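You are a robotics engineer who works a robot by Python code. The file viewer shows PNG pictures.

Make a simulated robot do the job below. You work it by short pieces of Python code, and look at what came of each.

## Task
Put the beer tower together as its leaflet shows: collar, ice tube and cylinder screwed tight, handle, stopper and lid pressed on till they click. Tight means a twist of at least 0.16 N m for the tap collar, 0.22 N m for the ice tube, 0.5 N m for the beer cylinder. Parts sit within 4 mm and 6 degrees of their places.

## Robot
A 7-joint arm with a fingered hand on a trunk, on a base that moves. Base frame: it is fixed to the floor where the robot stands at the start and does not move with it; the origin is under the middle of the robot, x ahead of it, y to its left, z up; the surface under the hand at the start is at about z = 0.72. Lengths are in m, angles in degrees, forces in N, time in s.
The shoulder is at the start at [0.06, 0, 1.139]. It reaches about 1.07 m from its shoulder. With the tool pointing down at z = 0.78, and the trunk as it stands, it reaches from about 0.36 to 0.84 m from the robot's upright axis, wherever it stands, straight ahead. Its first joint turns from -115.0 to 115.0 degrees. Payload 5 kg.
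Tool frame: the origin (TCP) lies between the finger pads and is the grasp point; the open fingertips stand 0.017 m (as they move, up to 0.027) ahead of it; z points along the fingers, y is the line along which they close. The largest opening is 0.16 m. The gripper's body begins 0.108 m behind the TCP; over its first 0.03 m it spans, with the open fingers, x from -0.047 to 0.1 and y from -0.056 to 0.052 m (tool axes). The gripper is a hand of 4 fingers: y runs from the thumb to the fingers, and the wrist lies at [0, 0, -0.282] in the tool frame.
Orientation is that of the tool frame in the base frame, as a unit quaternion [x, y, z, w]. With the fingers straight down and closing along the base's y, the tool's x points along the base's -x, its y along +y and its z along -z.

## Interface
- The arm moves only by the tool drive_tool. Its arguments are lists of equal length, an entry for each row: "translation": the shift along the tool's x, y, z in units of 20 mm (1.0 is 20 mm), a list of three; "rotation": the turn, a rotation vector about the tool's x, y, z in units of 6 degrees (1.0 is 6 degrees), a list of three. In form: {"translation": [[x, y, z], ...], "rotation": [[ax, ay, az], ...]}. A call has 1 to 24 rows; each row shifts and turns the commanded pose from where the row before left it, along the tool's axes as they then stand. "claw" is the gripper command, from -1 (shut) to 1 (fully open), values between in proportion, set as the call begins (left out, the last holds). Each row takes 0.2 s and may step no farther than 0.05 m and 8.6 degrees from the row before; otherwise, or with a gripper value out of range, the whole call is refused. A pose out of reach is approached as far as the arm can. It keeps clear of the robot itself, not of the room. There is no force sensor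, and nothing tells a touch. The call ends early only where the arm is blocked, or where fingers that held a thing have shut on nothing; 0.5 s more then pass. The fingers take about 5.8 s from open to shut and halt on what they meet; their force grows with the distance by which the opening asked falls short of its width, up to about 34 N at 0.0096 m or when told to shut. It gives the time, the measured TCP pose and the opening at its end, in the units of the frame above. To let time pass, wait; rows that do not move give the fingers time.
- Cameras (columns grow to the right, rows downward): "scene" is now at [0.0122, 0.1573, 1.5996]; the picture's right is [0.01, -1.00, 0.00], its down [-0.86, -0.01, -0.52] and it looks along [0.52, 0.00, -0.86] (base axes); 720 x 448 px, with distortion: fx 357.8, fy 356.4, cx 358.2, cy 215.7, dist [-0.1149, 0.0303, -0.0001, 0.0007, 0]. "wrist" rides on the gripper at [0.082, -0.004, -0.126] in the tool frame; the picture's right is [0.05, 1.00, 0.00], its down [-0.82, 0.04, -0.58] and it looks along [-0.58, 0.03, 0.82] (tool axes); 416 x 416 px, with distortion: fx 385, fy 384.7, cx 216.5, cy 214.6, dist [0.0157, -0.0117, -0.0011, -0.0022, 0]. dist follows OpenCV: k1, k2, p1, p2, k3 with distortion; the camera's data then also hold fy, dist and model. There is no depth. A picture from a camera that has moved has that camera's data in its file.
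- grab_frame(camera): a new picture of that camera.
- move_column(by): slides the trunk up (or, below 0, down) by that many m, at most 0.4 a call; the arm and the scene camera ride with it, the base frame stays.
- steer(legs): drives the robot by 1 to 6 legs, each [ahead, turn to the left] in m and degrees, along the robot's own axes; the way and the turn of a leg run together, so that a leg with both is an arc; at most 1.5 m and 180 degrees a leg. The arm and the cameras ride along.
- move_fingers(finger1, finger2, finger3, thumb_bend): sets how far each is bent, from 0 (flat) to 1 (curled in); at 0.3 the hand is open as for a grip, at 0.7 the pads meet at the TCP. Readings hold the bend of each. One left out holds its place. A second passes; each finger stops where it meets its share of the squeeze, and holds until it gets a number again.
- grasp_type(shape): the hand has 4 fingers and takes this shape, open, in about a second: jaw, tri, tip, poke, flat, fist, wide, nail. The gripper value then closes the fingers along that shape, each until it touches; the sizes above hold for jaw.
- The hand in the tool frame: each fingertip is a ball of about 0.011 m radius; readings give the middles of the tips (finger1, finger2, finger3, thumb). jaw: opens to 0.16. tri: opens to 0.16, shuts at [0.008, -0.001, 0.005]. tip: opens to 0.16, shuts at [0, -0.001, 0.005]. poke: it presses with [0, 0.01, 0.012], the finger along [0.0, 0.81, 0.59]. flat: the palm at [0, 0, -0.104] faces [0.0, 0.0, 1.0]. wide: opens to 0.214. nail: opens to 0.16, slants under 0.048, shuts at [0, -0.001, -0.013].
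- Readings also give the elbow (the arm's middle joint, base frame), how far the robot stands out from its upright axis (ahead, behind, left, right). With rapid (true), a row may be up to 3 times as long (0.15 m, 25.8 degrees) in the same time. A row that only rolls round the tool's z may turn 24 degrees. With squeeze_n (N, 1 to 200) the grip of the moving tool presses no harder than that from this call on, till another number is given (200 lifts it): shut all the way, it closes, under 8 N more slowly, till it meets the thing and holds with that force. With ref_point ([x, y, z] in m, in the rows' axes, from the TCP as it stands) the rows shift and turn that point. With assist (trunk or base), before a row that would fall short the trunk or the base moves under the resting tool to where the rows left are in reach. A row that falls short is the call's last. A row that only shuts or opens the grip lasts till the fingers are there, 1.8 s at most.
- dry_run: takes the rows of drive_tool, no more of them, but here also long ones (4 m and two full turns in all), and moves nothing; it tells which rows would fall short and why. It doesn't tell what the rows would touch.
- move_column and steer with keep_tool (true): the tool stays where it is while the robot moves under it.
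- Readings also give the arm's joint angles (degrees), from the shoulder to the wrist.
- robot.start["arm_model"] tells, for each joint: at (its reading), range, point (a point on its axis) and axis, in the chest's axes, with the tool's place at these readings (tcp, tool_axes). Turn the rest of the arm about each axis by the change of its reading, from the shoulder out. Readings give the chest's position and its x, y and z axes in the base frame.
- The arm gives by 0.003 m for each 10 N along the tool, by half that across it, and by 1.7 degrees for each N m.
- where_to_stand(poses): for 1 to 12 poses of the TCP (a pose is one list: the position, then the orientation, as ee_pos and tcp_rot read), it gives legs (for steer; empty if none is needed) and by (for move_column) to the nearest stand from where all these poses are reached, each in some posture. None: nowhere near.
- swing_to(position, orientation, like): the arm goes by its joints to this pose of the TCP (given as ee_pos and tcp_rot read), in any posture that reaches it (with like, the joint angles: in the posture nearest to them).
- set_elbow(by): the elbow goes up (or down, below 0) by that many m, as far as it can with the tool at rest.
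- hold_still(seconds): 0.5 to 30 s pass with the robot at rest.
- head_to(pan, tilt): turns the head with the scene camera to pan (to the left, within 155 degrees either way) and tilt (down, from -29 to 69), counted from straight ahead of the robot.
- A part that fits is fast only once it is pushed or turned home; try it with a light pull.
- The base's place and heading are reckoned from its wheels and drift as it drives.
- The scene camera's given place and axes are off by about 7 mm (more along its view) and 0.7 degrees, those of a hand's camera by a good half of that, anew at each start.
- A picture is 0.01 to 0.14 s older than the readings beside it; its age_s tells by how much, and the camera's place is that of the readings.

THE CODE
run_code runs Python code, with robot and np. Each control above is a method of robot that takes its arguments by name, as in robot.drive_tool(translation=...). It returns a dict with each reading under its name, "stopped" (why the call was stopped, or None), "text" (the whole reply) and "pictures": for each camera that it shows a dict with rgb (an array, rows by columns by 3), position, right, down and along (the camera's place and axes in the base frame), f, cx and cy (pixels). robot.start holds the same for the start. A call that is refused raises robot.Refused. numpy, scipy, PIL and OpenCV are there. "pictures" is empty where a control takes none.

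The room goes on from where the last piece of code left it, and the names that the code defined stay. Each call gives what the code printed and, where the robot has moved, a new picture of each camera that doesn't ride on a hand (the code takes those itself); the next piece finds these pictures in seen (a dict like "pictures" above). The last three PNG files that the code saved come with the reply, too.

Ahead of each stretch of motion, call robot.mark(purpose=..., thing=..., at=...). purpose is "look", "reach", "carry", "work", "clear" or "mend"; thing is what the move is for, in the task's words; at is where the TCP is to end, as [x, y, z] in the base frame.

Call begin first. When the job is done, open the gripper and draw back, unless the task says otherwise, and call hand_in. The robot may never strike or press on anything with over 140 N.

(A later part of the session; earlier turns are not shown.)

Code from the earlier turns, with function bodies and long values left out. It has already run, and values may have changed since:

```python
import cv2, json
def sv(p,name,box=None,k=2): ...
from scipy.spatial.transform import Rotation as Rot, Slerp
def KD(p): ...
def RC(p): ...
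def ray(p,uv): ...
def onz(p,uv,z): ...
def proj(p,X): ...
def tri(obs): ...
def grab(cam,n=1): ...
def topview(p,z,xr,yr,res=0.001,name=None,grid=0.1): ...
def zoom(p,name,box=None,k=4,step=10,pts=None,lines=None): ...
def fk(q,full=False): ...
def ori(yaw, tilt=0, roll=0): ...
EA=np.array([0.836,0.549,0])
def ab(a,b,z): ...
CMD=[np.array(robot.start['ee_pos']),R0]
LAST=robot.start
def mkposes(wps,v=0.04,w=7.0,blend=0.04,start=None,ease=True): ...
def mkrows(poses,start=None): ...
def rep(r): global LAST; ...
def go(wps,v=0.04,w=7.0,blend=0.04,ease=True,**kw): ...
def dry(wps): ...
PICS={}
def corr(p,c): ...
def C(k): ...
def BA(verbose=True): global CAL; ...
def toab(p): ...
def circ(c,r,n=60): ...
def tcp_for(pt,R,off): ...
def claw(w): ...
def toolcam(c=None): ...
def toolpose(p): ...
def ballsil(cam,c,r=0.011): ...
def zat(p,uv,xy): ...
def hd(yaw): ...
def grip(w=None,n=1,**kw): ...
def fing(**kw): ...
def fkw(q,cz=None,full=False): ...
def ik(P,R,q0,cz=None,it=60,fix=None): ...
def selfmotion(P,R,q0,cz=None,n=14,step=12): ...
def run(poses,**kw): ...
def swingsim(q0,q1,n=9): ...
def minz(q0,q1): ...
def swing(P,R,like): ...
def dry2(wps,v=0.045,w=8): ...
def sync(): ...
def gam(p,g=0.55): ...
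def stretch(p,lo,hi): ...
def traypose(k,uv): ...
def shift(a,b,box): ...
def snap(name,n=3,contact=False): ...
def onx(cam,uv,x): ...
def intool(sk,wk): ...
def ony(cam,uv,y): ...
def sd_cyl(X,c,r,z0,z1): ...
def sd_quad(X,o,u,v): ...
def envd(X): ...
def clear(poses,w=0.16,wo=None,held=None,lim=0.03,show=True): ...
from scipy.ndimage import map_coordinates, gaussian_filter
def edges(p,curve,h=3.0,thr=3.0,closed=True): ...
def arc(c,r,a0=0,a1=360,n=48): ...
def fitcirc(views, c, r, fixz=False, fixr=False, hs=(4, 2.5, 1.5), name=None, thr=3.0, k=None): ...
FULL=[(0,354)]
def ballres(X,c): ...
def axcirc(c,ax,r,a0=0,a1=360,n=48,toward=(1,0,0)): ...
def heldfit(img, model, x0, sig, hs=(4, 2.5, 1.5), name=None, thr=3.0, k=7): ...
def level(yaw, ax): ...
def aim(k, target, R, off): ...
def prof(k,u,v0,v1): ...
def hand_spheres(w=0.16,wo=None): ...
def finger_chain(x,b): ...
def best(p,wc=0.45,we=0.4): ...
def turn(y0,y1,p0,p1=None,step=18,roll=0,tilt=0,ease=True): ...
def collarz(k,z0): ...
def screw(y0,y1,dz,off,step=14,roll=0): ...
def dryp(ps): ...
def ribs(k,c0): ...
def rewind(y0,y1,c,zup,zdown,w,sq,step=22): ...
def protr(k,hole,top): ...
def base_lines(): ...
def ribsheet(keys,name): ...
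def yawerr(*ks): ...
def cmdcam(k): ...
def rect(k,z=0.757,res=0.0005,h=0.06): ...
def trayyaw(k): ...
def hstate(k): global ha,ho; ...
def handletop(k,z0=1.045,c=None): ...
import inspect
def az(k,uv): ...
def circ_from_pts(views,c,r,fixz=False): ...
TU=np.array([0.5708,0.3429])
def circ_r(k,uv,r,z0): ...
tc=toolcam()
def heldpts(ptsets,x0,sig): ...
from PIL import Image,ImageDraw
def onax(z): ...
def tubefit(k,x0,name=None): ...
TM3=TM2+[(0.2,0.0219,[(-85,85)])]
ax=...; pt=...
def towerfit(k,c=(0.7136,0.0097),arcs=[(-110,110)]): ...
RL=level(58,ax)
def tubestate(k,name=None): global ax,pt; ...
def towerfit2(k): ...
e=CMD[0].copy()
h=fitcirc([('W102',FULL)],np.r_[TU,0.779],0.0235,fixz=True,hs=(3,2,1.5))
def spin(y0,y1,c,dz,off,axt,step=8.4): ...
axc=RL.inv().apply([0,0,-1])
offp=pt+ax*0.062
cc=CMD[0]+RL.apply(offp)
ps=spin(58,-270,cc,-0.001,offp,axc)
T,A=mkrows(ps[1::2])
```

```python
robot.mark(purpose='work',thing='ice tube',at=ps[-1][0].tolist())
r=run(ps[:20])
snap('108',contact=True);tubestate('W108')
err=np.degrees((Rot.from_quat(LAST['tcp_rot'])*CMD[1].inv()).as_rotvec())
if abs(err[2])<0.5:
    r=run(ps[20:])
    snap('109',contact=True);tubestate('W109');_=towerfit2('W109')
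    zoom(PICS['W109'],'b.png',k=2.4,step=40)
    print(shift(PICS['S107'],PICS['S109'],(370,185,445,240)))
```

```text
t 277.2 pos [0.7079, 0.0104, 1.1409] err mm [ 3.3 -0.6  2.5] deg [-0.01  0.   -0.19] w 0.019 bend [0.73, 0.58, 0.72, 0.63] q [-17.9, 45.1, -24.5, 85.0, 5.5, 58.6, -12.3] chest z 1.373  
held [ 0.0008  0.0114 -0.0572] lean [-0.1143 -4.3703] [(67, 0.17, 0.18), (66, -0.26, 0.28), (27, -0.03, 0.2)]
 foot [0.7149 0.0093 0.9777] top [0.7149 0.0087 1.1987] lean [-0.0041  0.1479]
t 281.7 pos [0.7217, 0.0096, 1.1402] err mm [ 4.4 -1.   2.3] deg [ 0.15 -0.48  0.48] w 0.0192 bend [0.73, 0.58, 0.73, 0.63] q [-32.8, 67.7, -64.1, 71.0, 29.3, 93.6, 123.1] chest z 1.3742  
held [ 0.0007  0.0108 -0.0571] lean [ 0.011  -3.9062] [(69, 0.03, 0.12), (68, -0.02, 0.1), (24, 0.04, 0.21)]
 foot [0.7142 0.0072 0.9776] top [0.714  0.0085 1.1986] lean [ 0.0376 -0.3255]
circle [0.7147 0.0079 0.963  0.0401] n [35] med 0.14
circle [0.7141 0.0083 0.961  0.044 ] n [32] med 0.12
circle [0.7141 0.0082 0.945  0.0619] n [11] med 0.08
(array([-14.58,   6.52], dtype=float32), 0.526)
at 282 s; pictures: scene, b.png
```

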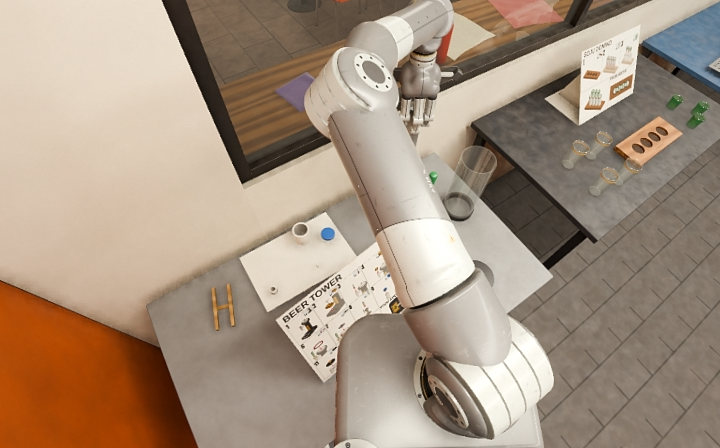

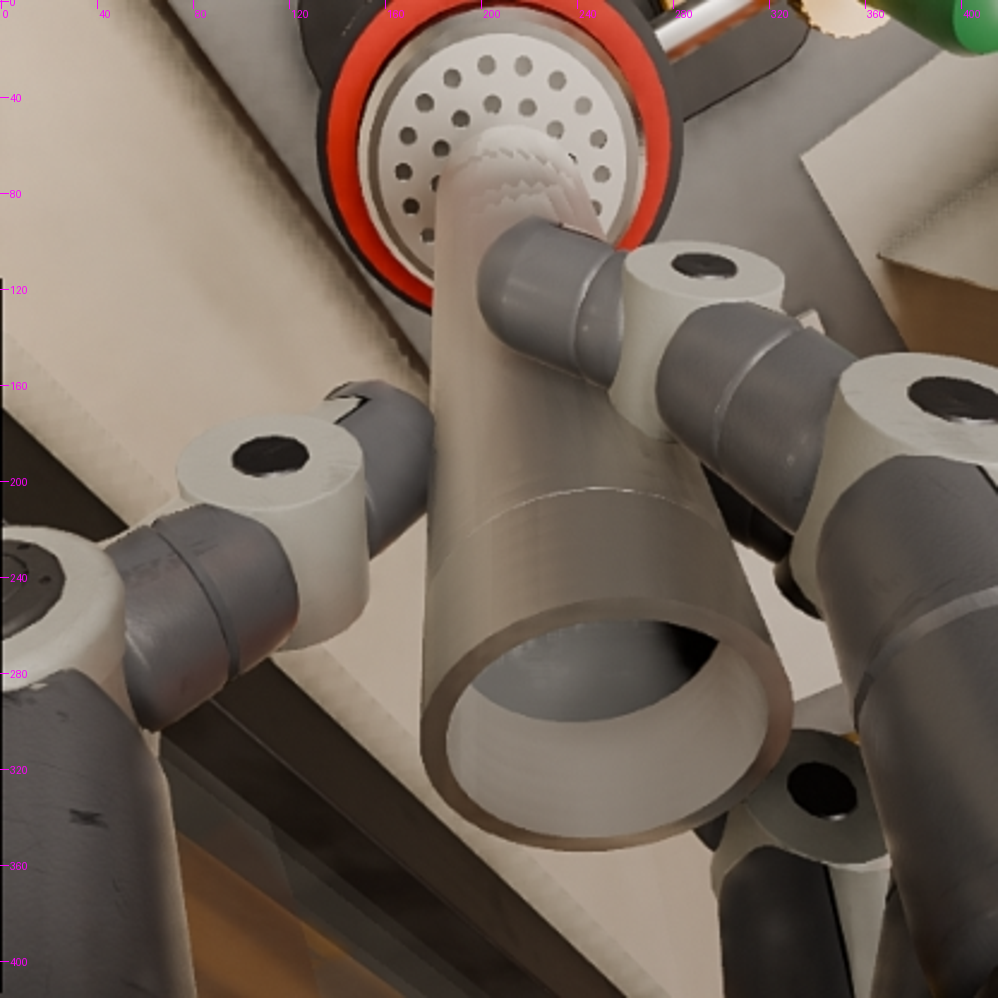

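```python
print(LAST['text'])
P_,R_,pts,axs=fkw(LAST['joint angles'],None,True);print(np.c_[pts,pts@EA])
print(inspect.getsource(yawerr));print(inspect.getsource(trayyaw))
yawerr(['W103','W104','W105','W106','W107','W108','W109'])
ps=spin(-270,-315,cc+[0,0,-0.001],-0.0002,offp,axc);dryp(ps)
```

```text
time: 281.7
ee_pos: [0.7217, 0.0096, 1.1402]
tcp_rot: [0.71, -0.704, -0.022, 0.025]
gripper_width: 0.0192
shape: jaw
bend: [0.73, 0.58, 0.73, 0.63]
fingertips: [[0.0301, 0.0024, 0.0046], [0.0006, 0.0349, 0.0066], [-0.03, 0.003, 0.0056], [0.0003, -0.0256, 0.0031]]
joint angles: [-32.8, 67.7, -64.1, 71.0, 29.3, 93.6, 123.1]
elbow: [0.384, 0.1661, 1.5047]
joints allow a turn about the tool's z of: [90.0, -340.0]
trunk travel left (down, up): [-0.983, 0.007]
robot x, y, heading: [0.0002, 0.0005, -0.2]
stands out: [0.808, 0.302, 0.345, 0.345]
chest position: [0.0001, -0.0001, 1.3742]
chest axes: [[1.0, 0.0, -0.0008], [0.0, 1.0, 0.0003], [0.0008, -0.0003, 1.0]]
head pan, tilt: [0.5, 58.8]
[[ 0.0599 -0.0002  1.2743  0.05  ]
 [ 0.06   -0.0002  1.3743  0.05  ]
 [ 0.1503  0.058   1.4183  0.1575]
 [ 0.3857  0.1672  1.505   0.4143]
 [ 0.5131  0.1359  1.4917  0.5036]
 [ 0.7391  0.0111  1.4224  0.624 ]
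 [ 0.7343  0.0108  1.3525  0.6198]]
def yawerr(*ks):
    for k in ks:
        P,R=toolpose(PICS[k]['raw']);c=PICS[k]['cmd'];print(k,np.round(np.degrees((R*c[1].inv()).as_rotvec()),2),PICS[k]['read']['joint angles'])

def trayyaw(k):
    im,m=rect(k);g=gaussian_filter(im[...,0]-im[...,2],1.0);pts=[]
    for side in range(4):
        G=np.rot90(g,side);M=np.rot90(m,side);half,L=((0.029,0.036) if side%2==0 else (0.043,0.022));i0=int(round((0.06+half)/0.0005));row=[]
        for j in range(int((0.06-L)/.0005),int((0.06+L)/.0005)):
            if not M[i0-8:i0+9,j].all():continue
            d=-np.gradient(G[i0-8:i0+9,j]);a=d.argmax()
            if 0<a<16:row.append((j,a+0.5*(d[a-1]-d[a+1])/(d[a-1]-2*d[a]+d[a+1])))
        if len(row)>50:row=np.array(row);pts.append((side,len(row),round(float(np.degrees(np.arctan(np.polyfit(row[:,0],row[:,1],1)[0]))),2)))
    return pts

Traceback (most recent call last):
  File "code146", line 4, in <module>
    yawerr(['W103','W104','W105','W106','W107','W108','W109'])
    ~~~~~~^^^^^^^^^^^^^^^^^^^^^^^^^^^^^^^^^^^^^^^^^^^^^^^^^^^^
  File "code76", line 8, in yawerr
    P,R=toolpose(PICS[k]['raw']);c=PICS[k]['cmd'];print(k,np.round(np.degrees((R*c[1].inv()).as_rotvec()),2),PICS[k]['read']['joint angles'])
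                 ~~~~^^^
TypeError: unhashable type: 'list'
at 282 s; pictures: none, as the robot has not moved
```

```python
ps=spin(-270,-330,cc+[-0.0005,0,-0.001],-0.0002,offp,axc)
if dryp(ps):
    r=run(ps);snap('110',contact=True);tubestate('W110');_=towerfit2('W110')
    yawerr('W103','W104','W105','W106','W107','W108','W109','W110')
    zoom(PICS['W110'],'b.png',k=2.4,step=40);print(LAST['text'])
```

```text
8 every row is in reach
t 283.7 pos [0.7185, 0.0036, 1.1403] err mm [ 4.3 -1.2  2.6] deg [-0.17 -0.38 -0.07] w 0.0192 bend [0.73, 0.58, 0.73, 0.63] q [-35.9, 76.8, -79.4, 74.6, 42.4, 105.6, 170.0] chest z 1.3738  
held [ 0.0007  0.0106 -0.0572] lean [-0.0343 -3.8676] [(61, 0.04, 0.11), (70, -0.04, 0.12), (26, 0.02, 0.15)]
 foot [0.7136 0.0093 0.9761] top [0.7142 0.0094 1.1971] lean [-0.1501 -0.0265]
circle [0.7147 0.0093 0.963  0.0399] n [35] med 0.12
circle [0.715  0.0094 0.961  0.0444] n [17] med 0.07
circle [0.7142 0.0097 0.945  0.0617] n [14] med 0.04
W103 [ 0.19 -0.33  0.15] [8.8, 48.6, 14.5, 71.1, -31.4, 76.8, -164.0]
W104 [-0.12 -0.34  0.27] [8.7, 49.5, 14.5, 71.5, -31.2, 75.2, -163.2]
W105 [-0.11 -0.29  0.23] [8.8, 49.9, 14.6, 72.1, -31.0, 74.0, -162.7]
W106 [-0.15 -0.37  0.16] [8.8, 50.3, 14.5, 71.9, -31.0, 73.8, -162.7]
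W107 [ 0.01 -0.32  0.14] [8.8, 50.5, 14.5, 71.7, -31.0, 73.9, -162.7]
W108 [-0.12 -0.    0.03] [-17.9, 45.1, -24.5, 85.0, 5.5, 58.6, -12.3]
W109 [ 0.06 -0.42  0.5 ] [-32.8, 67.7, -64.1, 71.0, 29.3, 93.6, 123.1]
W110 [-0.22 -0.35  0.07] [-35.9, 76.8, -79.4, 74.6, 42.4, 105.6, 170.0]
time: 283.7
ee_pos: [0.7185, 0.0036, 1.1403]
tcp_rot: [-0.258, 0.965, 0.033, -0.01]
gripper_width: 0.0192
shape: jaw
bend: [0.73, 0.58, 0.73, 0.63]
fingertips: [[0.0301, 0.0024, 0.0046], [0.0006, 0.0349, 0.0066], [-0.03, 0.003, 0.0056], [0.0003, -0.0256, 0.0031]]
joint angles: [-35.9, 76.8, -79.4, 74.6, 42.4, 105.6, 170.0]
elbow: [0.3889, 0.1915, 1.4556]
joints allow a turn about the tool's z of: [30.0, -360.0]
trunk travel left (down, up): [-0.983, 0.007]
robot x, y, heading: [0.0002, 0.0005, -0.2]
stands out: [0.791, 0.302, 0.345, 0.345]
chest position: [0.0005, -0.0005, 1.3738]
chest axes: [[1.0, 0.0, -0.0008], [0.0, 1.0, 0.0001], [0.0008, -0.0001, 1.0]]
head pan, tilt: [0.5, 58.8]
at 284 s; pictures: scene, b.png
```

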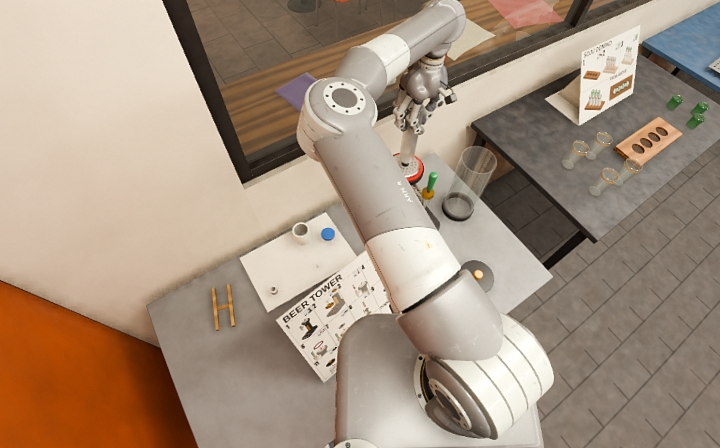

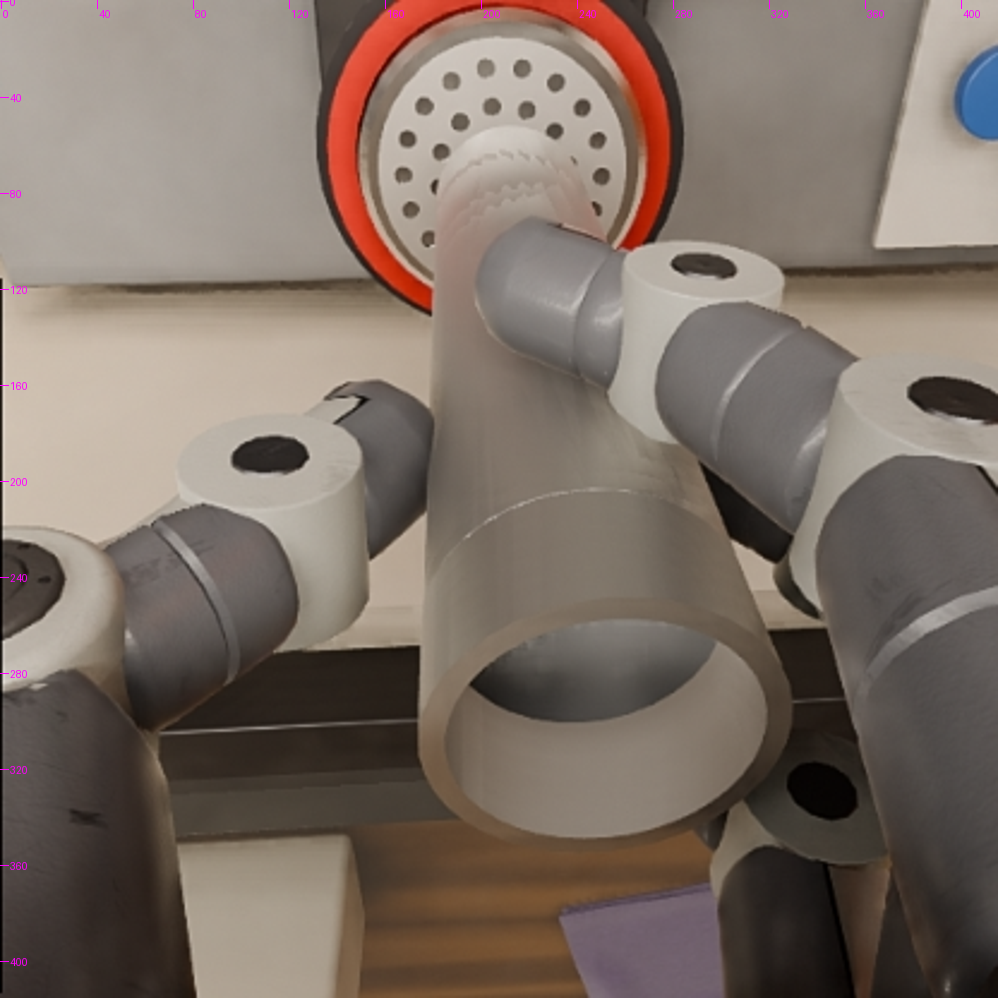

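```python
cc=CMD[0]+CMD[1].apply(offp);print(cc)
offv=np.array([0.0005,0.003,0.005])
def vpose(y,c,off): R_=ori(y);return (np.array(c)-R_.apply(off),R_)
def vturn(y0,y1,c,dz,off,step):
    return [(p-r_.apply(off),r_) for p,r_ in turn(y0,y1,c,np.array(c)+[0,0,dz],step)]
ps=[vpose(-323,cc,offv)]+vturn(-323,58,cc,0,offv,22)
if dryp(ps):
    grip(0.066)
    snap('111');tubestate('W111') if False else None
    pt,ax=tubefit('W111',list(pt)+list(ax[:2]/ax[2]))
    P,R=toolpose(PICS['W111'])
    if np.degrees(np.linalg.norm(R.apply(ax)[:2]))<1.5:
        r=run(ps);snap('112')
        pt,ax=tubefit('W112',[0.0005,0.003,-0.058,0,0]);tubestate('W112');_=towerfit2('W112')
        zoom(PICS['W112'],'b.png',k=2.4,step=40);print(LAST['text'])
```

```text
[0.7104 0.0099 1.1336]
20 every row is in reach
t 285.5 pos [0.7163, 0.0039, 1.14] err mm [ 2.1 -0.9  2.3] deg [-0.2  -0.27  0.04] w 0.0671 bend [0.53, 0.53, 0.53, 0.53] q [-36.0, 76.7, -79.4, 74.6, 42.3, 105.7, 169.8] chest z 1.3735  
  tips [[0.0298, 0.0442, 0.006], [0.0005, 0.0441, 0.0053], [-0.0308, 0.0443, 0.0069], [0.0007, -0.0459, 0.0036]]
held [-0.0006  0.0094 -0.0563] lean [-0.1309 -3.9151] [(63, 0.06, 0.22), (69, -0.02, 0.13)]
 world top [0.714  0.0095 1.1974] lean deg [-0.1094  0.0707] at z .78 [0.7137 0.0097 1.0274] at pads [-0.0008  0.0052  0.0049]
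t 290.1 pos [0.7165, 0.0085, 1.1438] err mm [ 3.3 -0.3  5.2] deg [ 0.01 -0.26  0.31] w 0.0667 bend [0.53, 0.53, 0.53, 0.53] q [3.7, 46.5, 7.0, 77.8, -24.0, 65.5, -161.7] chest z 1.3733  
Traceback (most recent call last):
  File "code148", line 14, in <module>
    pt,ax=tubefit('W112',[0.0005,0.003,-0.058,0,0]);tubestate('W112');_=towerfit2('W112')
          ~~~~~~~^^^^^^^^^^^^^^^^^^^^^^^^^^^^^^^^^^
  File "code133", line 13, in tubefit
    ax0=np.r_[x0[3:5],1];ax0/=np.linalg.norm(ax0)
                         ^^^^^^^^^^^^^^^^^^^^^^^^
numpy._core._exceptions._UFuncOutputCastingError: Cannot cast ufunc 'divide' output from dtype('float64') to dtype('int64') with casting rule 'same_kind'
at 290 s; pictures: scene
```

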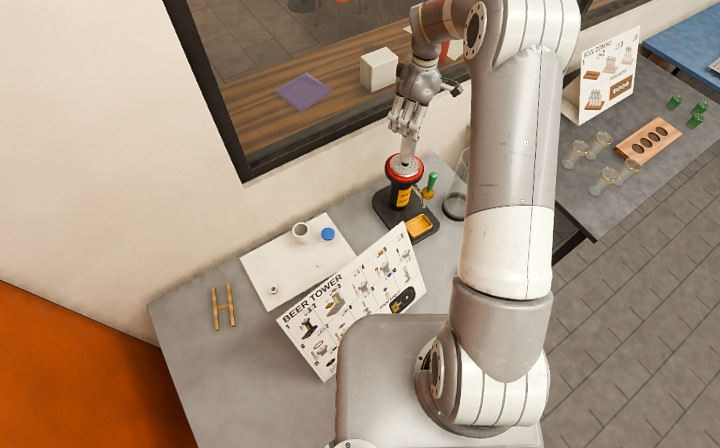

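```python
pt,ax=tubefit('W112',[0.0005,0.003,-0.056,0.,0.]);tubestate('W112');_=towerfit2('W112')
zoom(PICS['W112'],'b.png',k=2.4,step=40);print(LAST['text'])
def relh(k):
    # tower axis and scale-derived camera height error
    P,R=toolpose(PICS[k]);f=P+R.apply(pt+ax*0.221)
    a=fitcirc([(k,[(-110,110)])],np.r_[f[:2],0.963],0.0401,fixz=True,hs=(2,1.5,1))
    a=fitcirc([(k,[(-130,130)])],a[:3],0.0401,fixr=True,hs=(1.5,1))
    print(' top over disc',(P+R.apply(pt))[2]-a[2])
relh('W112')
```

```text
held [ 0.      0.0018 -0.0552] lean [0.058  0.2403] [(64, 0.03, 0.13), (65, -0.04, 0.11)]
 world top [0.7139 0.0096 1.1981] lean deg [-0.0868  0.08  ] at z .78 [0.7136 0.0098 1.0281] at pads [0.0001 0.002  0.005 ]
held [ 0.0001  0.0018 -0.0553] lean [0.2298 0.1334] [(68, 0.04, 0.11), (68, -0.03, 0.11), (27, 0.04, 0.13)]
 foot [0.7135 0.009  0.9772] top [0.7138 0.0095 1.1982] lean [-0.0858 -0.1223]
circle [0.7144 0.0096 0.963  0.0401] n [36] med 0.15
circle [0.7139 0.01   0.961  0.0439] n [32] med 0.15
circle [0.714  0.01   0.945  0.0619] n [14] med 0.07
time: 290.1
ee_pos: [0.7165, 0.0085, 1.1438]
tcp_rot: [-0.487, 0.873, -0.001, 0.002]
gripper_width: 0.0667
shape: jaw
bend: [0.53, 0.53, 0.53, 0.53]
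fingertips: [[0.0298, 0.0442, 0.006], [0.0005, 0.0441, 0.0053], [-0.0308, 0.0443, 0.0069], [0.0007, -0.0459, 0.0036]]
joint angles: [3.7, 46.5, 7.0, 77.8, -24.0, 65.5, -161.7]
elbow: [0.3669, -0.0159, 1.613]
joints allow a turn about the tool's z of: [360.0, -20.0]
trunk travel left (down, up): [-0.983, 0.007]
robot x, y, heading: [0.0002, 0.0005, -0.2]
stands out: [0.801, 0.302, 0.345, 0.345]
chest position: [-0.0001, 0.0003, 1.3733]
chest axes: [[1.0, 0.0, 0.0], [0.0, 1.0, -0.0002], [0.0, 0.0002, 1.0]]
head pan, tilt: [0.5, 58.8]
circle [0.7144 0.0096 0.963  0.0401] n [36] med 0.15
circle [0.7144 0.0096 0.9629 0.0401] n [42] med 0.11
 top over disc 0.2352223519426
at 290 s; pictures: b.png
```

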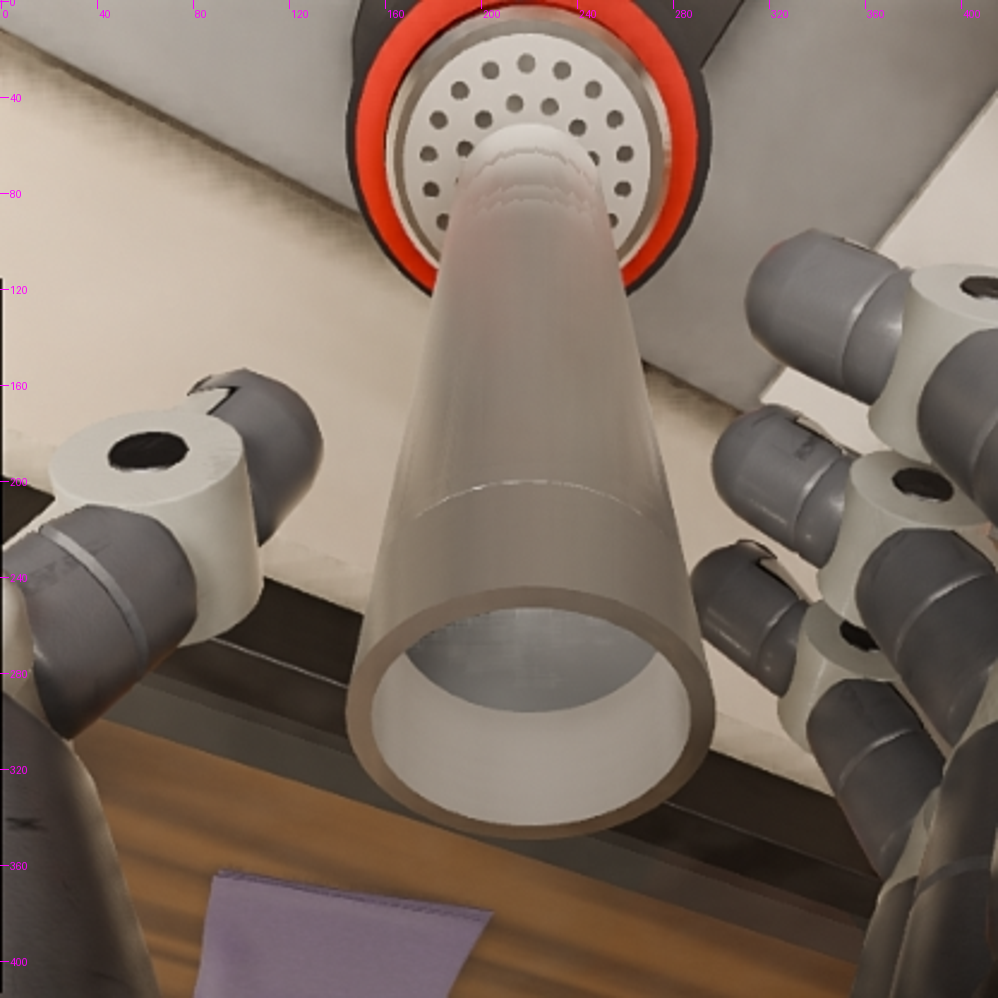

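```python
cc=CMD[0]+CMD[1].apply([0.0,0.0021,0.005])
offv=np.array([0.0002,0.0028,0.005])
ps=vturn(58,-290,cc,-0.0016,offv,16);print(len(ps))
if dryp(ps):
    grip(0.030,squeeze_n=20)
    r=run(ps);print(LAST['fingertips'])
    snap('113',contact=True);tubestate('W113');relh('W113');yawerr('W112','W113')
    zoom(PICS['W113'],'b.png',k=2.4,step=40);print(LAST['text'])
```

```text
24
24 every row is in reach
t 291.6 pos [0.717, 0.0074, 1.1432] err mm [ 3.8 -1.4  4.6] deg [ 0.11 -0.2   0.15] w 0.0345 bend [0.67, 0.59, 0.67, 0.61] q [3.7, 46.7, 6.9, 77.5, -24.0, 65.7, -161.8] chest z 1.3744  
  tips [[0.0297, 0.0186, 0.0043], [-0.0001, 0.033, 0.0071], [-0.0301, 0.0177, 0.0039], [0.0003, -0.0277, 0.0033]]
t 296.9 pos [0.7174, 0.0081, 1.142] err mm [ 3.3 -1.   5. ] deg [ 0.13 -0.19 -0.11] w 0.033 bend [0.65, 0.59, 0.65, 0.62] q [-38.0, 71.5, -73.4, 77.4, 39.9, 94.1, 137.2] chest z 1.373  
[[0.0302, 0.0206, 0.005], [0.0002, 0.0323, 0.007], [-0.0305, 0.0207, 0.0045], [-0.0001, -0.0291, 0.0042]]
held [ 0.      0.0031 -0.0547] lean [0.3863 0.1177] [(69, 0.02, 0.12), (69, -0.03, 0.12), (25, 0.04, 0.14)]
 foot [0.7138 0.008  0.9751] top [0.7139 0.0086 1.1961] lean [-0.0087 -0.1657]
circle [0.7146 0.0084 0.963  0.04  ] n [34] med 0.14
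circle [0.7147 0.0088 0.9618 0.0401] n [41] med 0.12
 top over disc 0.23430529912680143
W112 [ 0.01 -0.22  0.46] [3.7, 46.5, 7.0, 77.8, -24.0, 65.5, -161.7]
W113 [ 0.16 -0.23  0.04] [-38.0, 71.5, -73.4, 77.4, 39.9, 94.1, 137.2]
time: 296.9
ee_pos: [0.7174, 0.0081, 1.142]
tcp_rot: [-0.573, 0.82, 0.0, 0.002]
gripper_width: 0.033
shape: jaw
bend: [0.65, 0.59, 0.65, 0.62]
fingertips: [[0.0302, 0.0206, 0.005], [0.0002, 0.0323, 0.007], [-0.0305, 0.0207, 0.0045], [-0.0001, -0.0291, 0.0042]]
joint angles: [-38.0, 71.5, -73.4, 77.4, 39.9, 94.1, 137.2]
elbow: [0.3778, 0.1993, 1.484]
joints allow a turn about the tool's z of: [70.0, -360.0]
trunk travel left (down, up): [-0.983, 0.007]
robot x, y, heading: [0.0002, 0.0005, -0.2]
stands out: [0.799, 0.302, 0.345, 0.345]
chest position: [-0.0011, -0.0008, 1.373]
chest axes: [[1.0, 0.0, 0.0001], [0.0, 1.0, 0.0002], [-0.0001, -0.0002, 1.0]]
head pan, tilt: [0.5, 58.8]
at 297 s; pictures: scene, b.png
```

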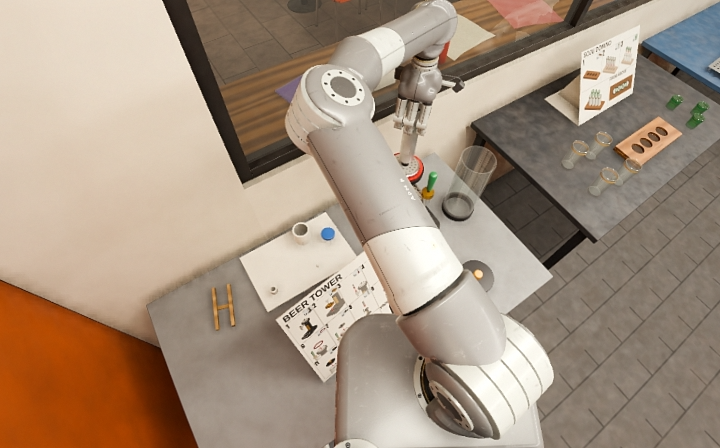

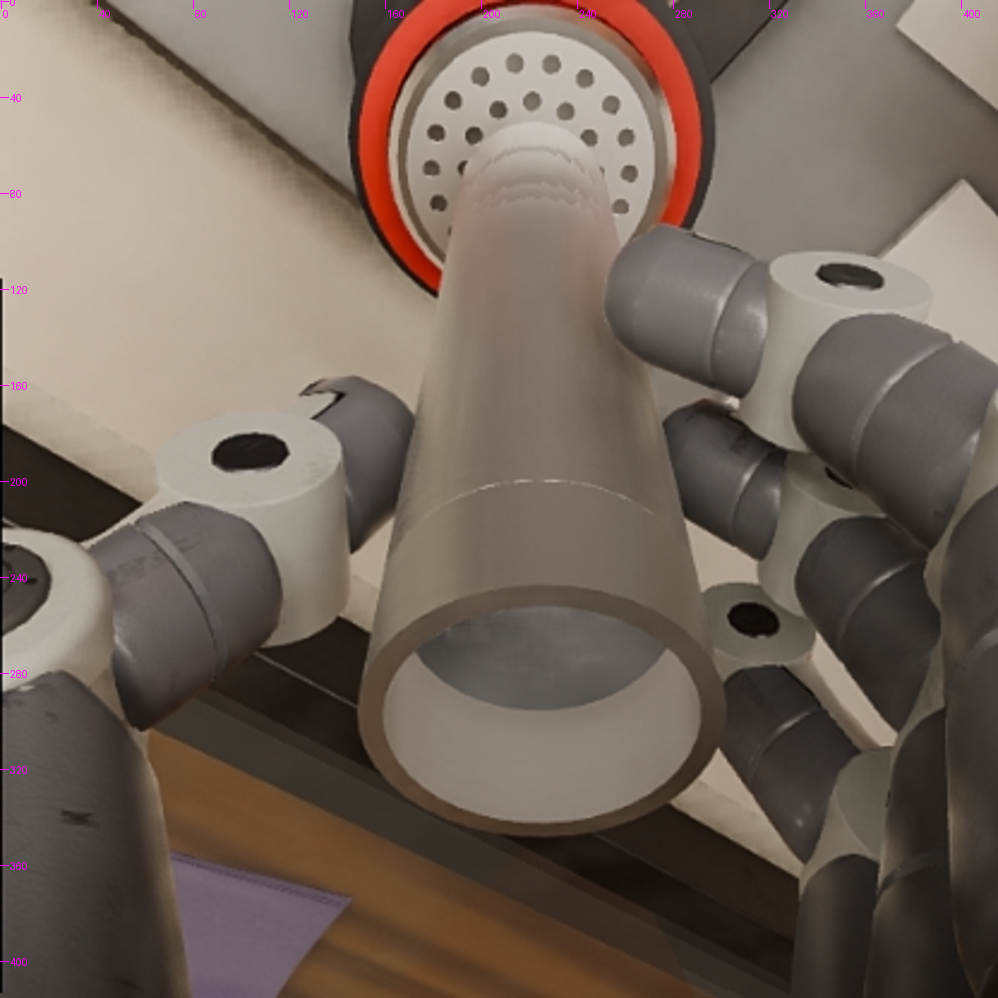

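```python
def imgrot(ka,kb,boxes=((0,0,135,150),(300,0,415,85),(0,330,300,415))):
    # rotation of the hand camera between two pictures, from the background (deg, tool axes)
    g=lambda k:cv2.cvtColor(PICS[k]['rgb'],cv2.COLOR_RGB2GRAY).astype(np.float32)
    m=np.zeros((416,416),np.uint8)
    for b in boxes:m[b[1]:b[3],b[0]:b[2]]=255
    hp=lambda a:gaussian_filter(a,1)-gaussian_filter(a,4)
    M=np.eye(2,3,dtype=np.float32);cc_,M=cv2.findTransformECC(hp(g(ka)),hp(g(kb)),M,cv2.MOTION_EUCLIDEAN,(3,200,1e-7),m,1)
    return round(float(np.degrees(np.arctan2(M[1,0],M[0,0]))/0.82),3),np.round(M@[216,65,1]-[216,65],2),round(cc_,3)
ps=vturn(-290,58,cc+[0,0,-0.0016],0,offv,22)
if dryp(ps):
    grip(0.066);snap('114');print(imgrot('W113','W114'))
    r=run(ps);snap('115')
    pt,ax=tubefit('W115',[0.0005,0.003,-0.056,0.,0.]);tubestate('W115');relh('W115');print(imgrot('W112','W115'))
    print(shift(PICS['S112'],PICS['S115'],(372,190,440,240)),shift(PICS['S103'],PICS['S115'],(372,190,440,240)),shift(PICS['S112'],PICS['S115'],(398,55,440,120)))
    zoom(PICS['W115'],'b.png',k=2.4,step=40)
```

```text
18 every row is in reach
t 298.4 pos [0.7168, 0.0078, 1.1409] err mm [ 2.7 -1.3  3.9] deg [ 0.04 -0.25  0.21] w 0.0658 bend [0.54, 0.53, 0.54, 0.54] q [-38.1, 71.5, -73.4, 77.6, 39.9, 93.8, 137.1] chest z 1.3729  
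  tips [[0.0298, 0.0437, 0.0058], [-0.0004, 0.0434, 0.0063], [-0.0301, 0.0434, 0.0062], [-0.0004, -0.0449, 0.004]]
(0.301, array([0.35, 1.94]), 0.903)
t 302.4 pos [0.7168, 0.0077, 1.1409] err mm [ 2.9 -0.9  3.9] deg [-0.2  -0.11  0.57] w 0.0661 bend [0.54, 0.53, 0.54, 0.54] q [4.5, 46.8, 8.4, 77.5, -25.4, 65.7, -161.1] chest z 1.3723  
held [ 0.0008  0.0025 -0.0561] lean [-0.022  0.19 ] [(66, 0.02, 0.12), (68, -0.01, 0.11)]
 world top [0.714 0.009 1.196] lean deg [-0.016   0.1075] at z .78 [0.7139 0.0093 1.026 ] at pads [0.0008 0.0027 0.005 ]
held [ 0.001   0.0025 -0.0563] lean [0.1765 0.1253] [(65, 0.04, 0.11), (70, -0.04, 0.15), (28, 0.05, 0.15)]
 foot [0.7137 0.0085 0.9752] top [0.7139 0.0089 1.1962] lean [-0.0638 -0.0958]
circle [0.7144 0.0089 0.963  0.0399] n [35] med 0.07
circle [0.7145 0.0092 0.962  0.0401] n [43] med 0.11
 top over disc 0.23412139659334052
(0.248, array([0.67, 0.99]), 0.931)
(array([ 0.08, -0.25], dtype=float32), 0.994) (array([ 0.05, -0.1 ], dtype=float32), 0.997) (array([-0.3,  0.1], dtype=float32), 0.986)
at 302 s; pictures: scene, b.png
```

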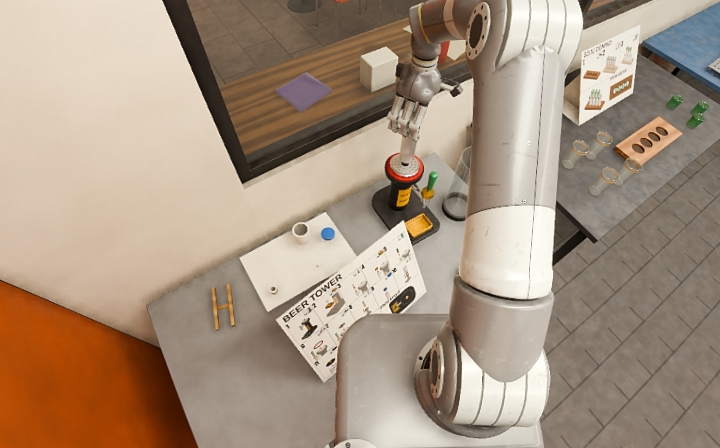

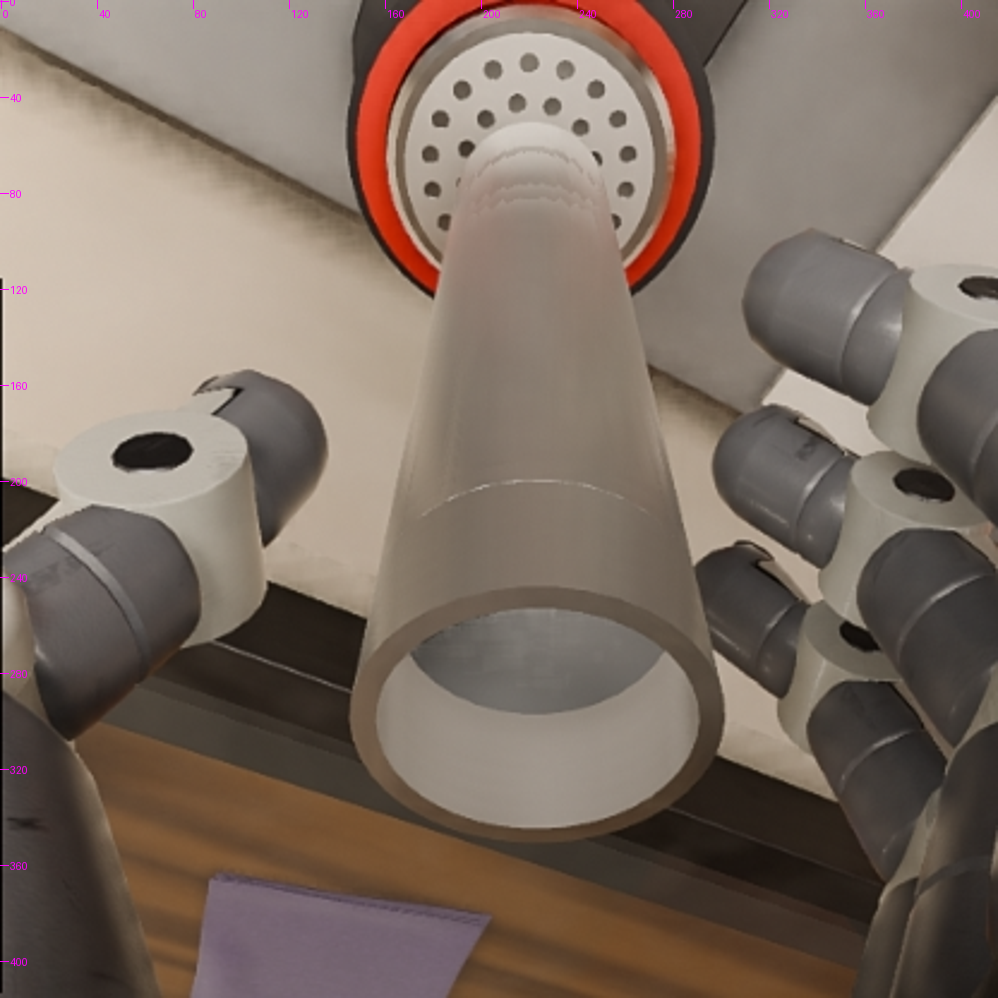

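```python
from scipy.ndimage import map_coordinates
TP={}
def tpose(k):
    if k not in TP:
        import io,contextlib
        with contextlib.redirect_stdout(io.StringIO()):
            Rk=toolpose(PICS[k])[1];a=Rk.inv().apply([0,0,-1.]);y0=0.003-0.1*a[1]
            p_,a_=tubefit(k,[0.0005,y0,-0.056,a[0]/a[2],a[1]/a[2]])
            TP[k]=heldfit(PICS[k],TM3,list(p_)+list(a_[:2]/a_[2]),[.01,.01,.01,.3,.3],hs=(2,1.5,1.2),thr=1.5)
    return TP[k]
def unwrap(k,r_=0.0219,ss=np.arange(0.001,0.12,0.0005),angs=np.arange(-65,65.1,0.5)):
    p_,a_=tpose(k);ex=np.array([1.,0,0]);ex-=a_*(ex@a_);ex/=np.linalg.norm(ex);ey=np.cross(a_,ex);A=np.radians(angs)
    X=p_+ss[:,None,None]*a_+r_*(np.cos(A)[None,:,None]*ex+np.sin(A)[None,:,None]*ey);uv=proj(tc,X.reshape(-1,3))
    g=PICS[k]['rgb'].astype(float).mean(2);u=map_coordinates(g,[uv[:,1],uv[:,0]],order=1).reshape(len(ss),-1);u=np.log(u+1)
    return gaussian_filter(u,(2,1.2))-gaussian_filter(u,(6,6))
ks=['W93','W94','W98','W103','W107','W108','W110','W111','W112','W113','W114','W115'][1:]
ims=[unwrap(k) for k in ks]
sheet=Image.new('L',(4*270,3*245),128)
for i,(k,u) in enumerate(zip(ks,ims)):
    im=Image.fromarray(np.clip(128+u*9000,0,255).astype(np.uint8));ImageDraw.Draw(im).text((100,220),k,fill=255);sheet.paste(im,((i%4)*270,(i//4)*245))
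sheet.resize((1440,980)).save('a.png')
```

```text
at 302 s; pictures: a.png
```

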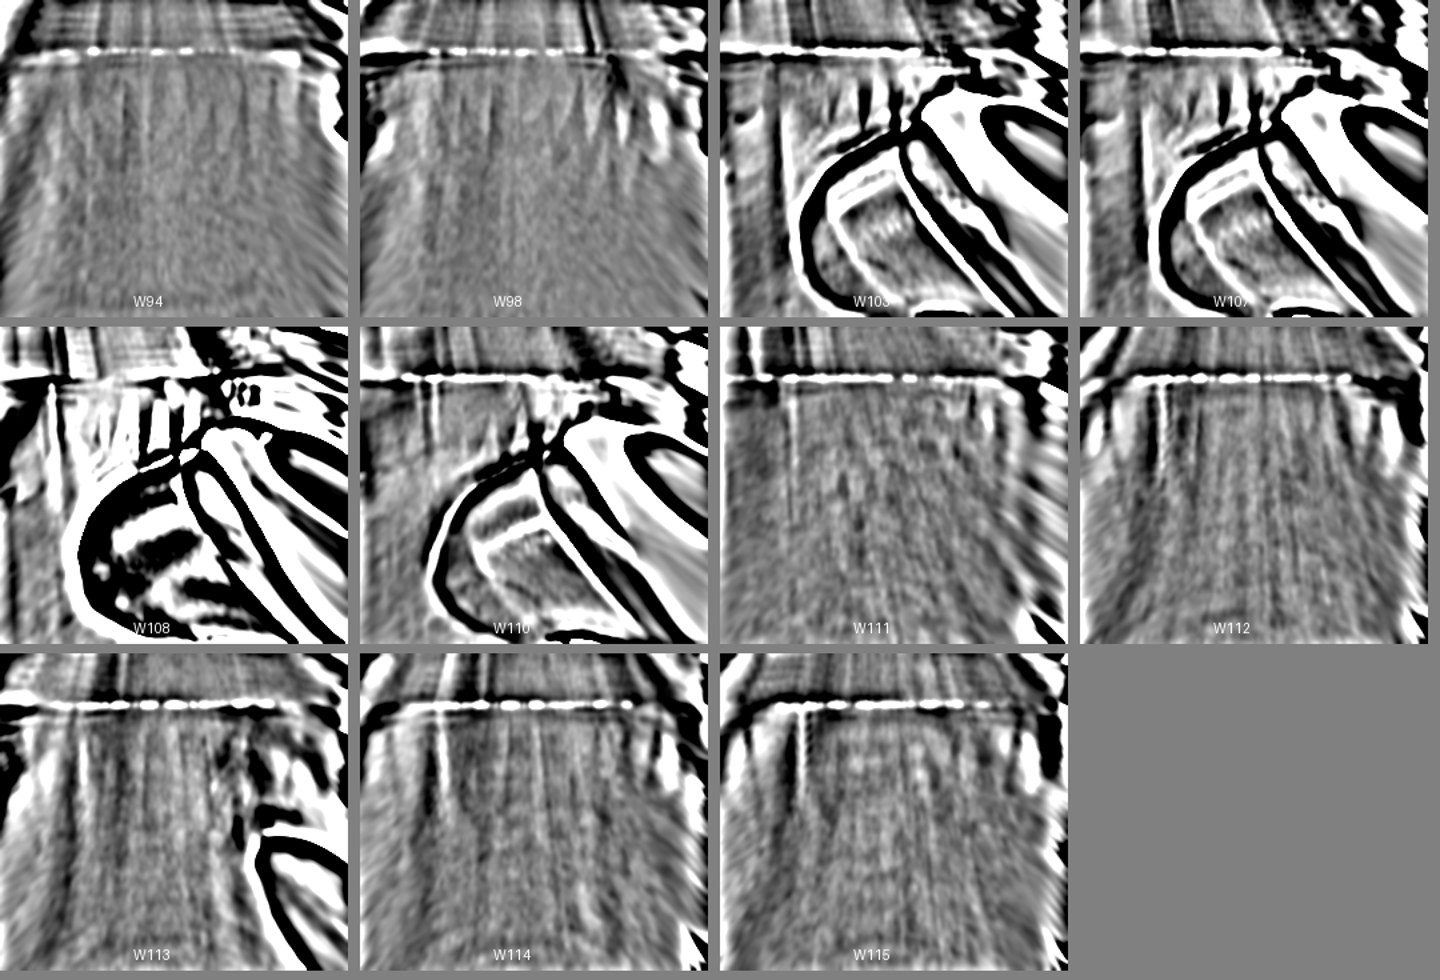

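```python
def icetop(k,s=0.02):
    p_,a_=tpose(k);ex=np.array([1.,0,0]);ex-=a_*(ex@a_);ex/=np.linalg.norm(ex);ey=np.cross(a_,ex);t=np.arange(-0.02,0.0201,0.0002)
    X=p_+s*a_-t[:,None,None]*ex+t[None,:,None]*ey;uv=proj(tc,X.reshape(-1,3))
    g=PICS[k]['rgb'].astype(float).mean(2);u=np.log(map_coordinates(g,[uv[:,1],uv[:,0]],order=1).reshape(len(t),-1)+1)
    return gaussian_filter(u,1.5)-gaussian_filter(u,8)
sheet=Image.new('L',(4*205,3*205),128)
for i,k in enumerate(ks):
    im=Image.fromarray(np.clip(128+icetop(k)*4000,0,255).astype(np.uint8));ImageDraw.Draw(im).text((80,10),k,fill=255);sheet.paste(im,((i%4)*205,(i//4)*205))
sheet.resize((1230,922)).save('a.png')
def rimprof(k,r_,a0,a1):
    p_,a_=tpose(k);ex=np.array([1.,0,0]);ex-=a_*(ex@a_);ex/=np.linalg.norm(ex);ey=np.cross(a_,ex);A=np.radians(np.arange(a0,a1,0.5));rs=r_+np.arange(-0.0012,0.00121,0.00005)
    X=p_+rs[:,None,None]*(np.cos(A)[None,:,None]*ex+np.sin(A)[None,:,None]*ey);uv=proj(tc,X.reshape(-1,3))
    u=np.stack([map_coordinates(gaussian_filter(PICS[k]['rgb'][...,c].astype(float),0.6),[uv[:,1],uv[:,0]],order=3).reshape(len(rs),-1) for c in range(3)],-1)
    g=(np.gradient(u,axis=0)**2).sum(2)**2;e=(g*rs[:,None]).sum(0)/g.sum(0)
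    return np.degrees(A),(e-gaussian_filter(e,14))*1000
for k in ks:
    A=[];E=[]
    for r_,a0,a1 in ((0.0219,-55,55),(0.0189,-55,55),(0.0189,120,240)):
        a_,e_=rimprof(k,r_,a0,a1);A+=list(a_);E+=list(np.clip(e_,-.15,.15))
    A=np.radians(A);E=np.array(E);F={n:(E*np.exp(-1j*n*A)).mean()*2 for n in (16,20,24,28,32,36,40,48,64)}
    print(k,{n:round(abs(v)*1000) for n,v in F.items()},[round(float(-np.degrees(np.angle(F[n]))/n),2) for n in (32,48)])
```

```text
W94 {16: 13, 20: 2, 24: 24, 28: 13, 32: 4, 36: 8, 40: 28, 48: 20, 64: 4} [-4.18, 0.38]
W98 {16: 7, 20: 6, 24: 9, 28: 7, 32: 19, 36: 7, 40: 21, 48: 8, 64: 5} [1.06, 1.68]
W103 {16: 10, 20: 15, 24: 11, 28: 10, 32: 2, 36: 12, 40: 20, 48: 5, 64: 1} [-3.99, -3.01]
W107 {16: 8, 20: 14, 24: 2, 28: 4, 32: 13, 36: 5, 40: 20, 48: 7, 64: 3} [1.36, 0.15]
W108 {16: 13, 20: 22, 24: 19, 28: 8, 32: 22, 36: 9, 40: 22, 48: 16, 64: 3} [3.36, 0.7]
W110 {16: 6, 20: 22, 24: 7, 28: 6, 32: 7, 36: 10, 40: 25, 48: 9, 64: 9} [2.61, 2.26]
W111 {16: 16, 20: 15, 24: 17, 28: 6, 32: 13, 36: 10, 40: 31, 48: 4, 64: 5} [2.75, 1.11]
W112 {16: 12, 20: 11, 24: 15, 28: 10, 32: 15, 36: 12, 40: 18, 48: 2, 64: 6} [-3.02, 3.17]
W113 {16: 11, 20: 10, 24: 11, 28: 14, 32: 11, 36: 10, 40: 23, 48: 5, 64: 1} [-2.57, -3.25]
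W114 {16: 13, 20: 3, 24: 11, 28: 13, 32: 11, 36: 5, 40: 14, 48: 9, 64: 5} [0.29, 0.94]
W115 {16: 12, 20: 8, 24: 17, 28: 5, 32: 8, 36: 5, 40: 17, 48: 13, 64: 4} [-2.45, 0.37]
at 302 s; pictures: a.png
```

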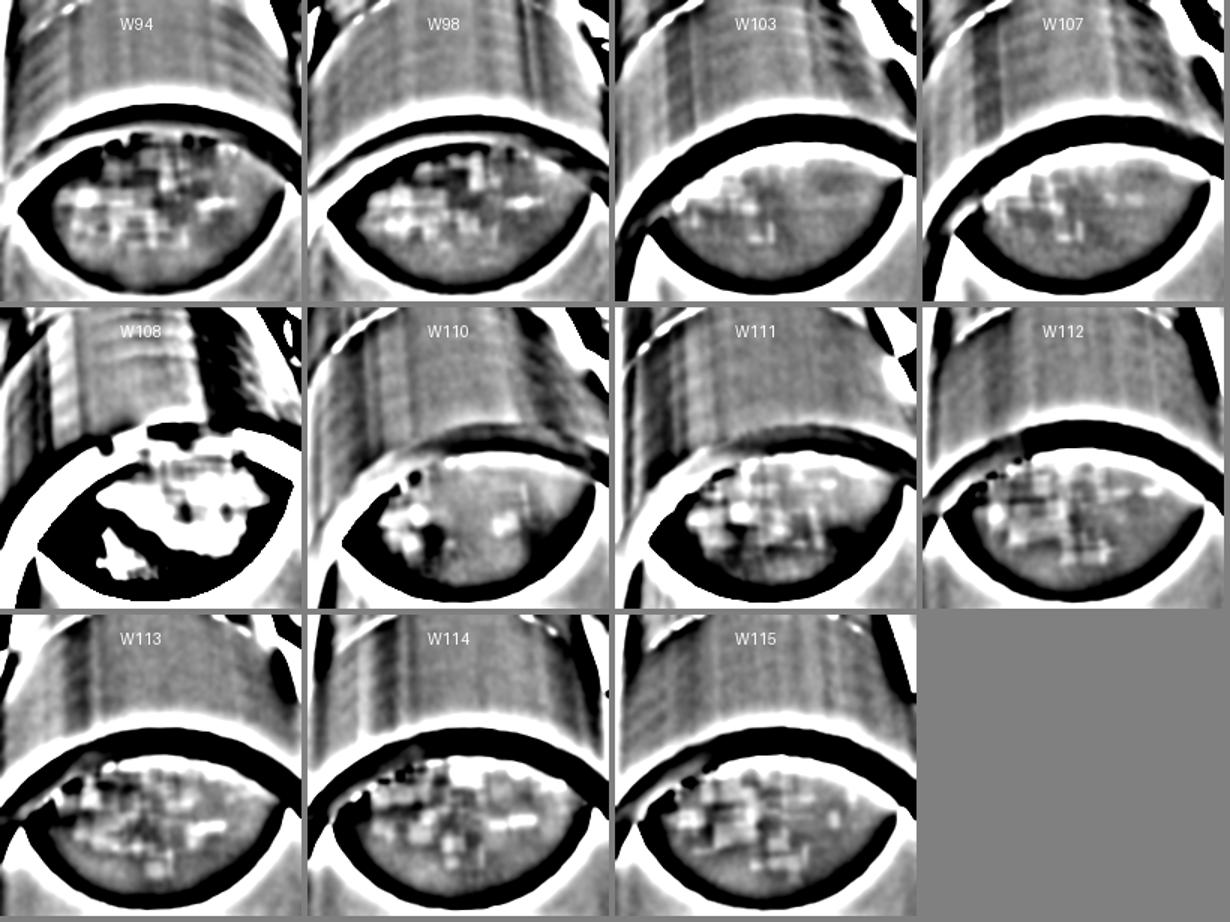

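```python
def facet(k,show=True):
    Z=[]
    for r_,a0,a1 in ((0.0219,-55,55),(0.0189,-55,55),(0.0189,110,250),(0.0219,110,250)):
        a_,e_=rimprof(k,r_,a0,a1);e_=np.clip(e_,-.08,.08);Z.append((e_*np.exp(-40j*np.radians(a_))).mean()*2)
    z=np.mean(Z);ph=lambda z:round(float(-np.degrees(np.angle(z))/40),2)
    if show:print(k,'phase',ph(z),'amp',round(abs(z)*1000),[(ph(v),round(abs(v)*1000)) for v in Z])
    return ph(z)
for k in ks: facet(k)
```

```text
W94 phase 0.01 amp 21 [(0.69, 19), (-0.17, 18), (-0.5, 32), (0.34, 20)]
W98 phase 2.48 amp 19 [(1.59, 18), (2.81, 23), (2.16, 18), (3.0, 26)]
W103 phase 3.25 amp 16 [(3.39, 22), (3.26, 15), (3.07, 23), (3.46, 4)]
W107 phase 2.93 amp 21 [(4.03, 18), (1.71, 18), (2.85, 29), (3.06, 31)]
W108 phase 2.9 amp 21 [(3.81, 12), (2.22, 33), (3.97, 18), (2.7, 30)]
W110 phase 3.61 amp 27 [(4.12, 28), (4.26, 13), (2.68, 25), (3.61, 50)]
W111 phase 2.46 amp 24 [(3.27, 22), (2.58, 28), (1.9, 25), (2.22, 27)]
W112 phase 3.73 amp 14 [(2.94, 12), (4.03, 18), (3.91, 22), (3.68, 6)]
W113 phase 3.6 amp 23 [(3.16, 17), (3.76, 22), (3.79, 30), (3.54, 26)]
W114 phase 4.05 amp 15 [(4.3, 16), (-4.2, 19), (3.09, 14), (3.8, 18)]
W115 phase 1.46 amp 16 [(1.08, 33), (1.06, 7), (1.92, 11), (2.18, 15)]
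at 302 s; pictures: none, as the robot has not moved
```

```python
cc=cc+[0,0,-0.0016]
grip(0.030,squeeze_n=20)
y=58;ph0=1.2
def dph(a,b): return (a-b+4.5)%9-4.5
for i,dy in enumerate((130,112,103)):
    r=run(vturn(y,y-dy,cc,-0.0016*dy/360,offv,16));y-=dy;cc=cc+[0,0,-0.0016*dy/360]
    k='W%d'%(116+i);snap(k[1:],contact=True);ph=facet(k);pt,ax=tpose(k);relh(k)
    if abs(dph(ph,ph0))>1.2: break
print(y);zoom(PICS[k],'b.png',k=2.4,step=40)
```

```text
t 303.9 pos [0.7186, 0.007, 1.14] err mm [ 4.7 -1.6  3. ] deg [-0.1  -0.06  0.31] w 0.0338 bend [0.66, 0.58, 0.66, 0.62] q [4.5, 47.0, 8.3, 77.2, -25.3, 65.9, -161.0] chest z 1.3724  
  tips [[0.0295, 0.0197, 0.0044], [0.0, 0.035, 0.007], [-0.0299, 0.0196, 0.0042], [-0.0001, -0.0272, 0.0034]]
t 306.3 pos [0.7113, 0.0085, 1.1397] err mm [ 2.5 -0.3  3.3] deg [-0.04 -0.25  0.14] w 0.0331 bend [0.65, 0.58, 0.65, 0.62] q [-14.8, 47.8, -22.2, 79.3, 1.5, 66.1, -47.8] chest z 1.3752  
W116 phase -0.27 amp 19 [(0.09, 30), (0.2, 21), (-0.56, 16), (-1.28, 17)]
circle [0.716  0.0086 0.963  0.04  ] n [36] med 0.08
circle [0.7161 0.0085 0.9622 0.0401] n [41] med 0.1
 top over disc 0.2341945578851976
-72
at 306 s; pictures: scene, b.png
```

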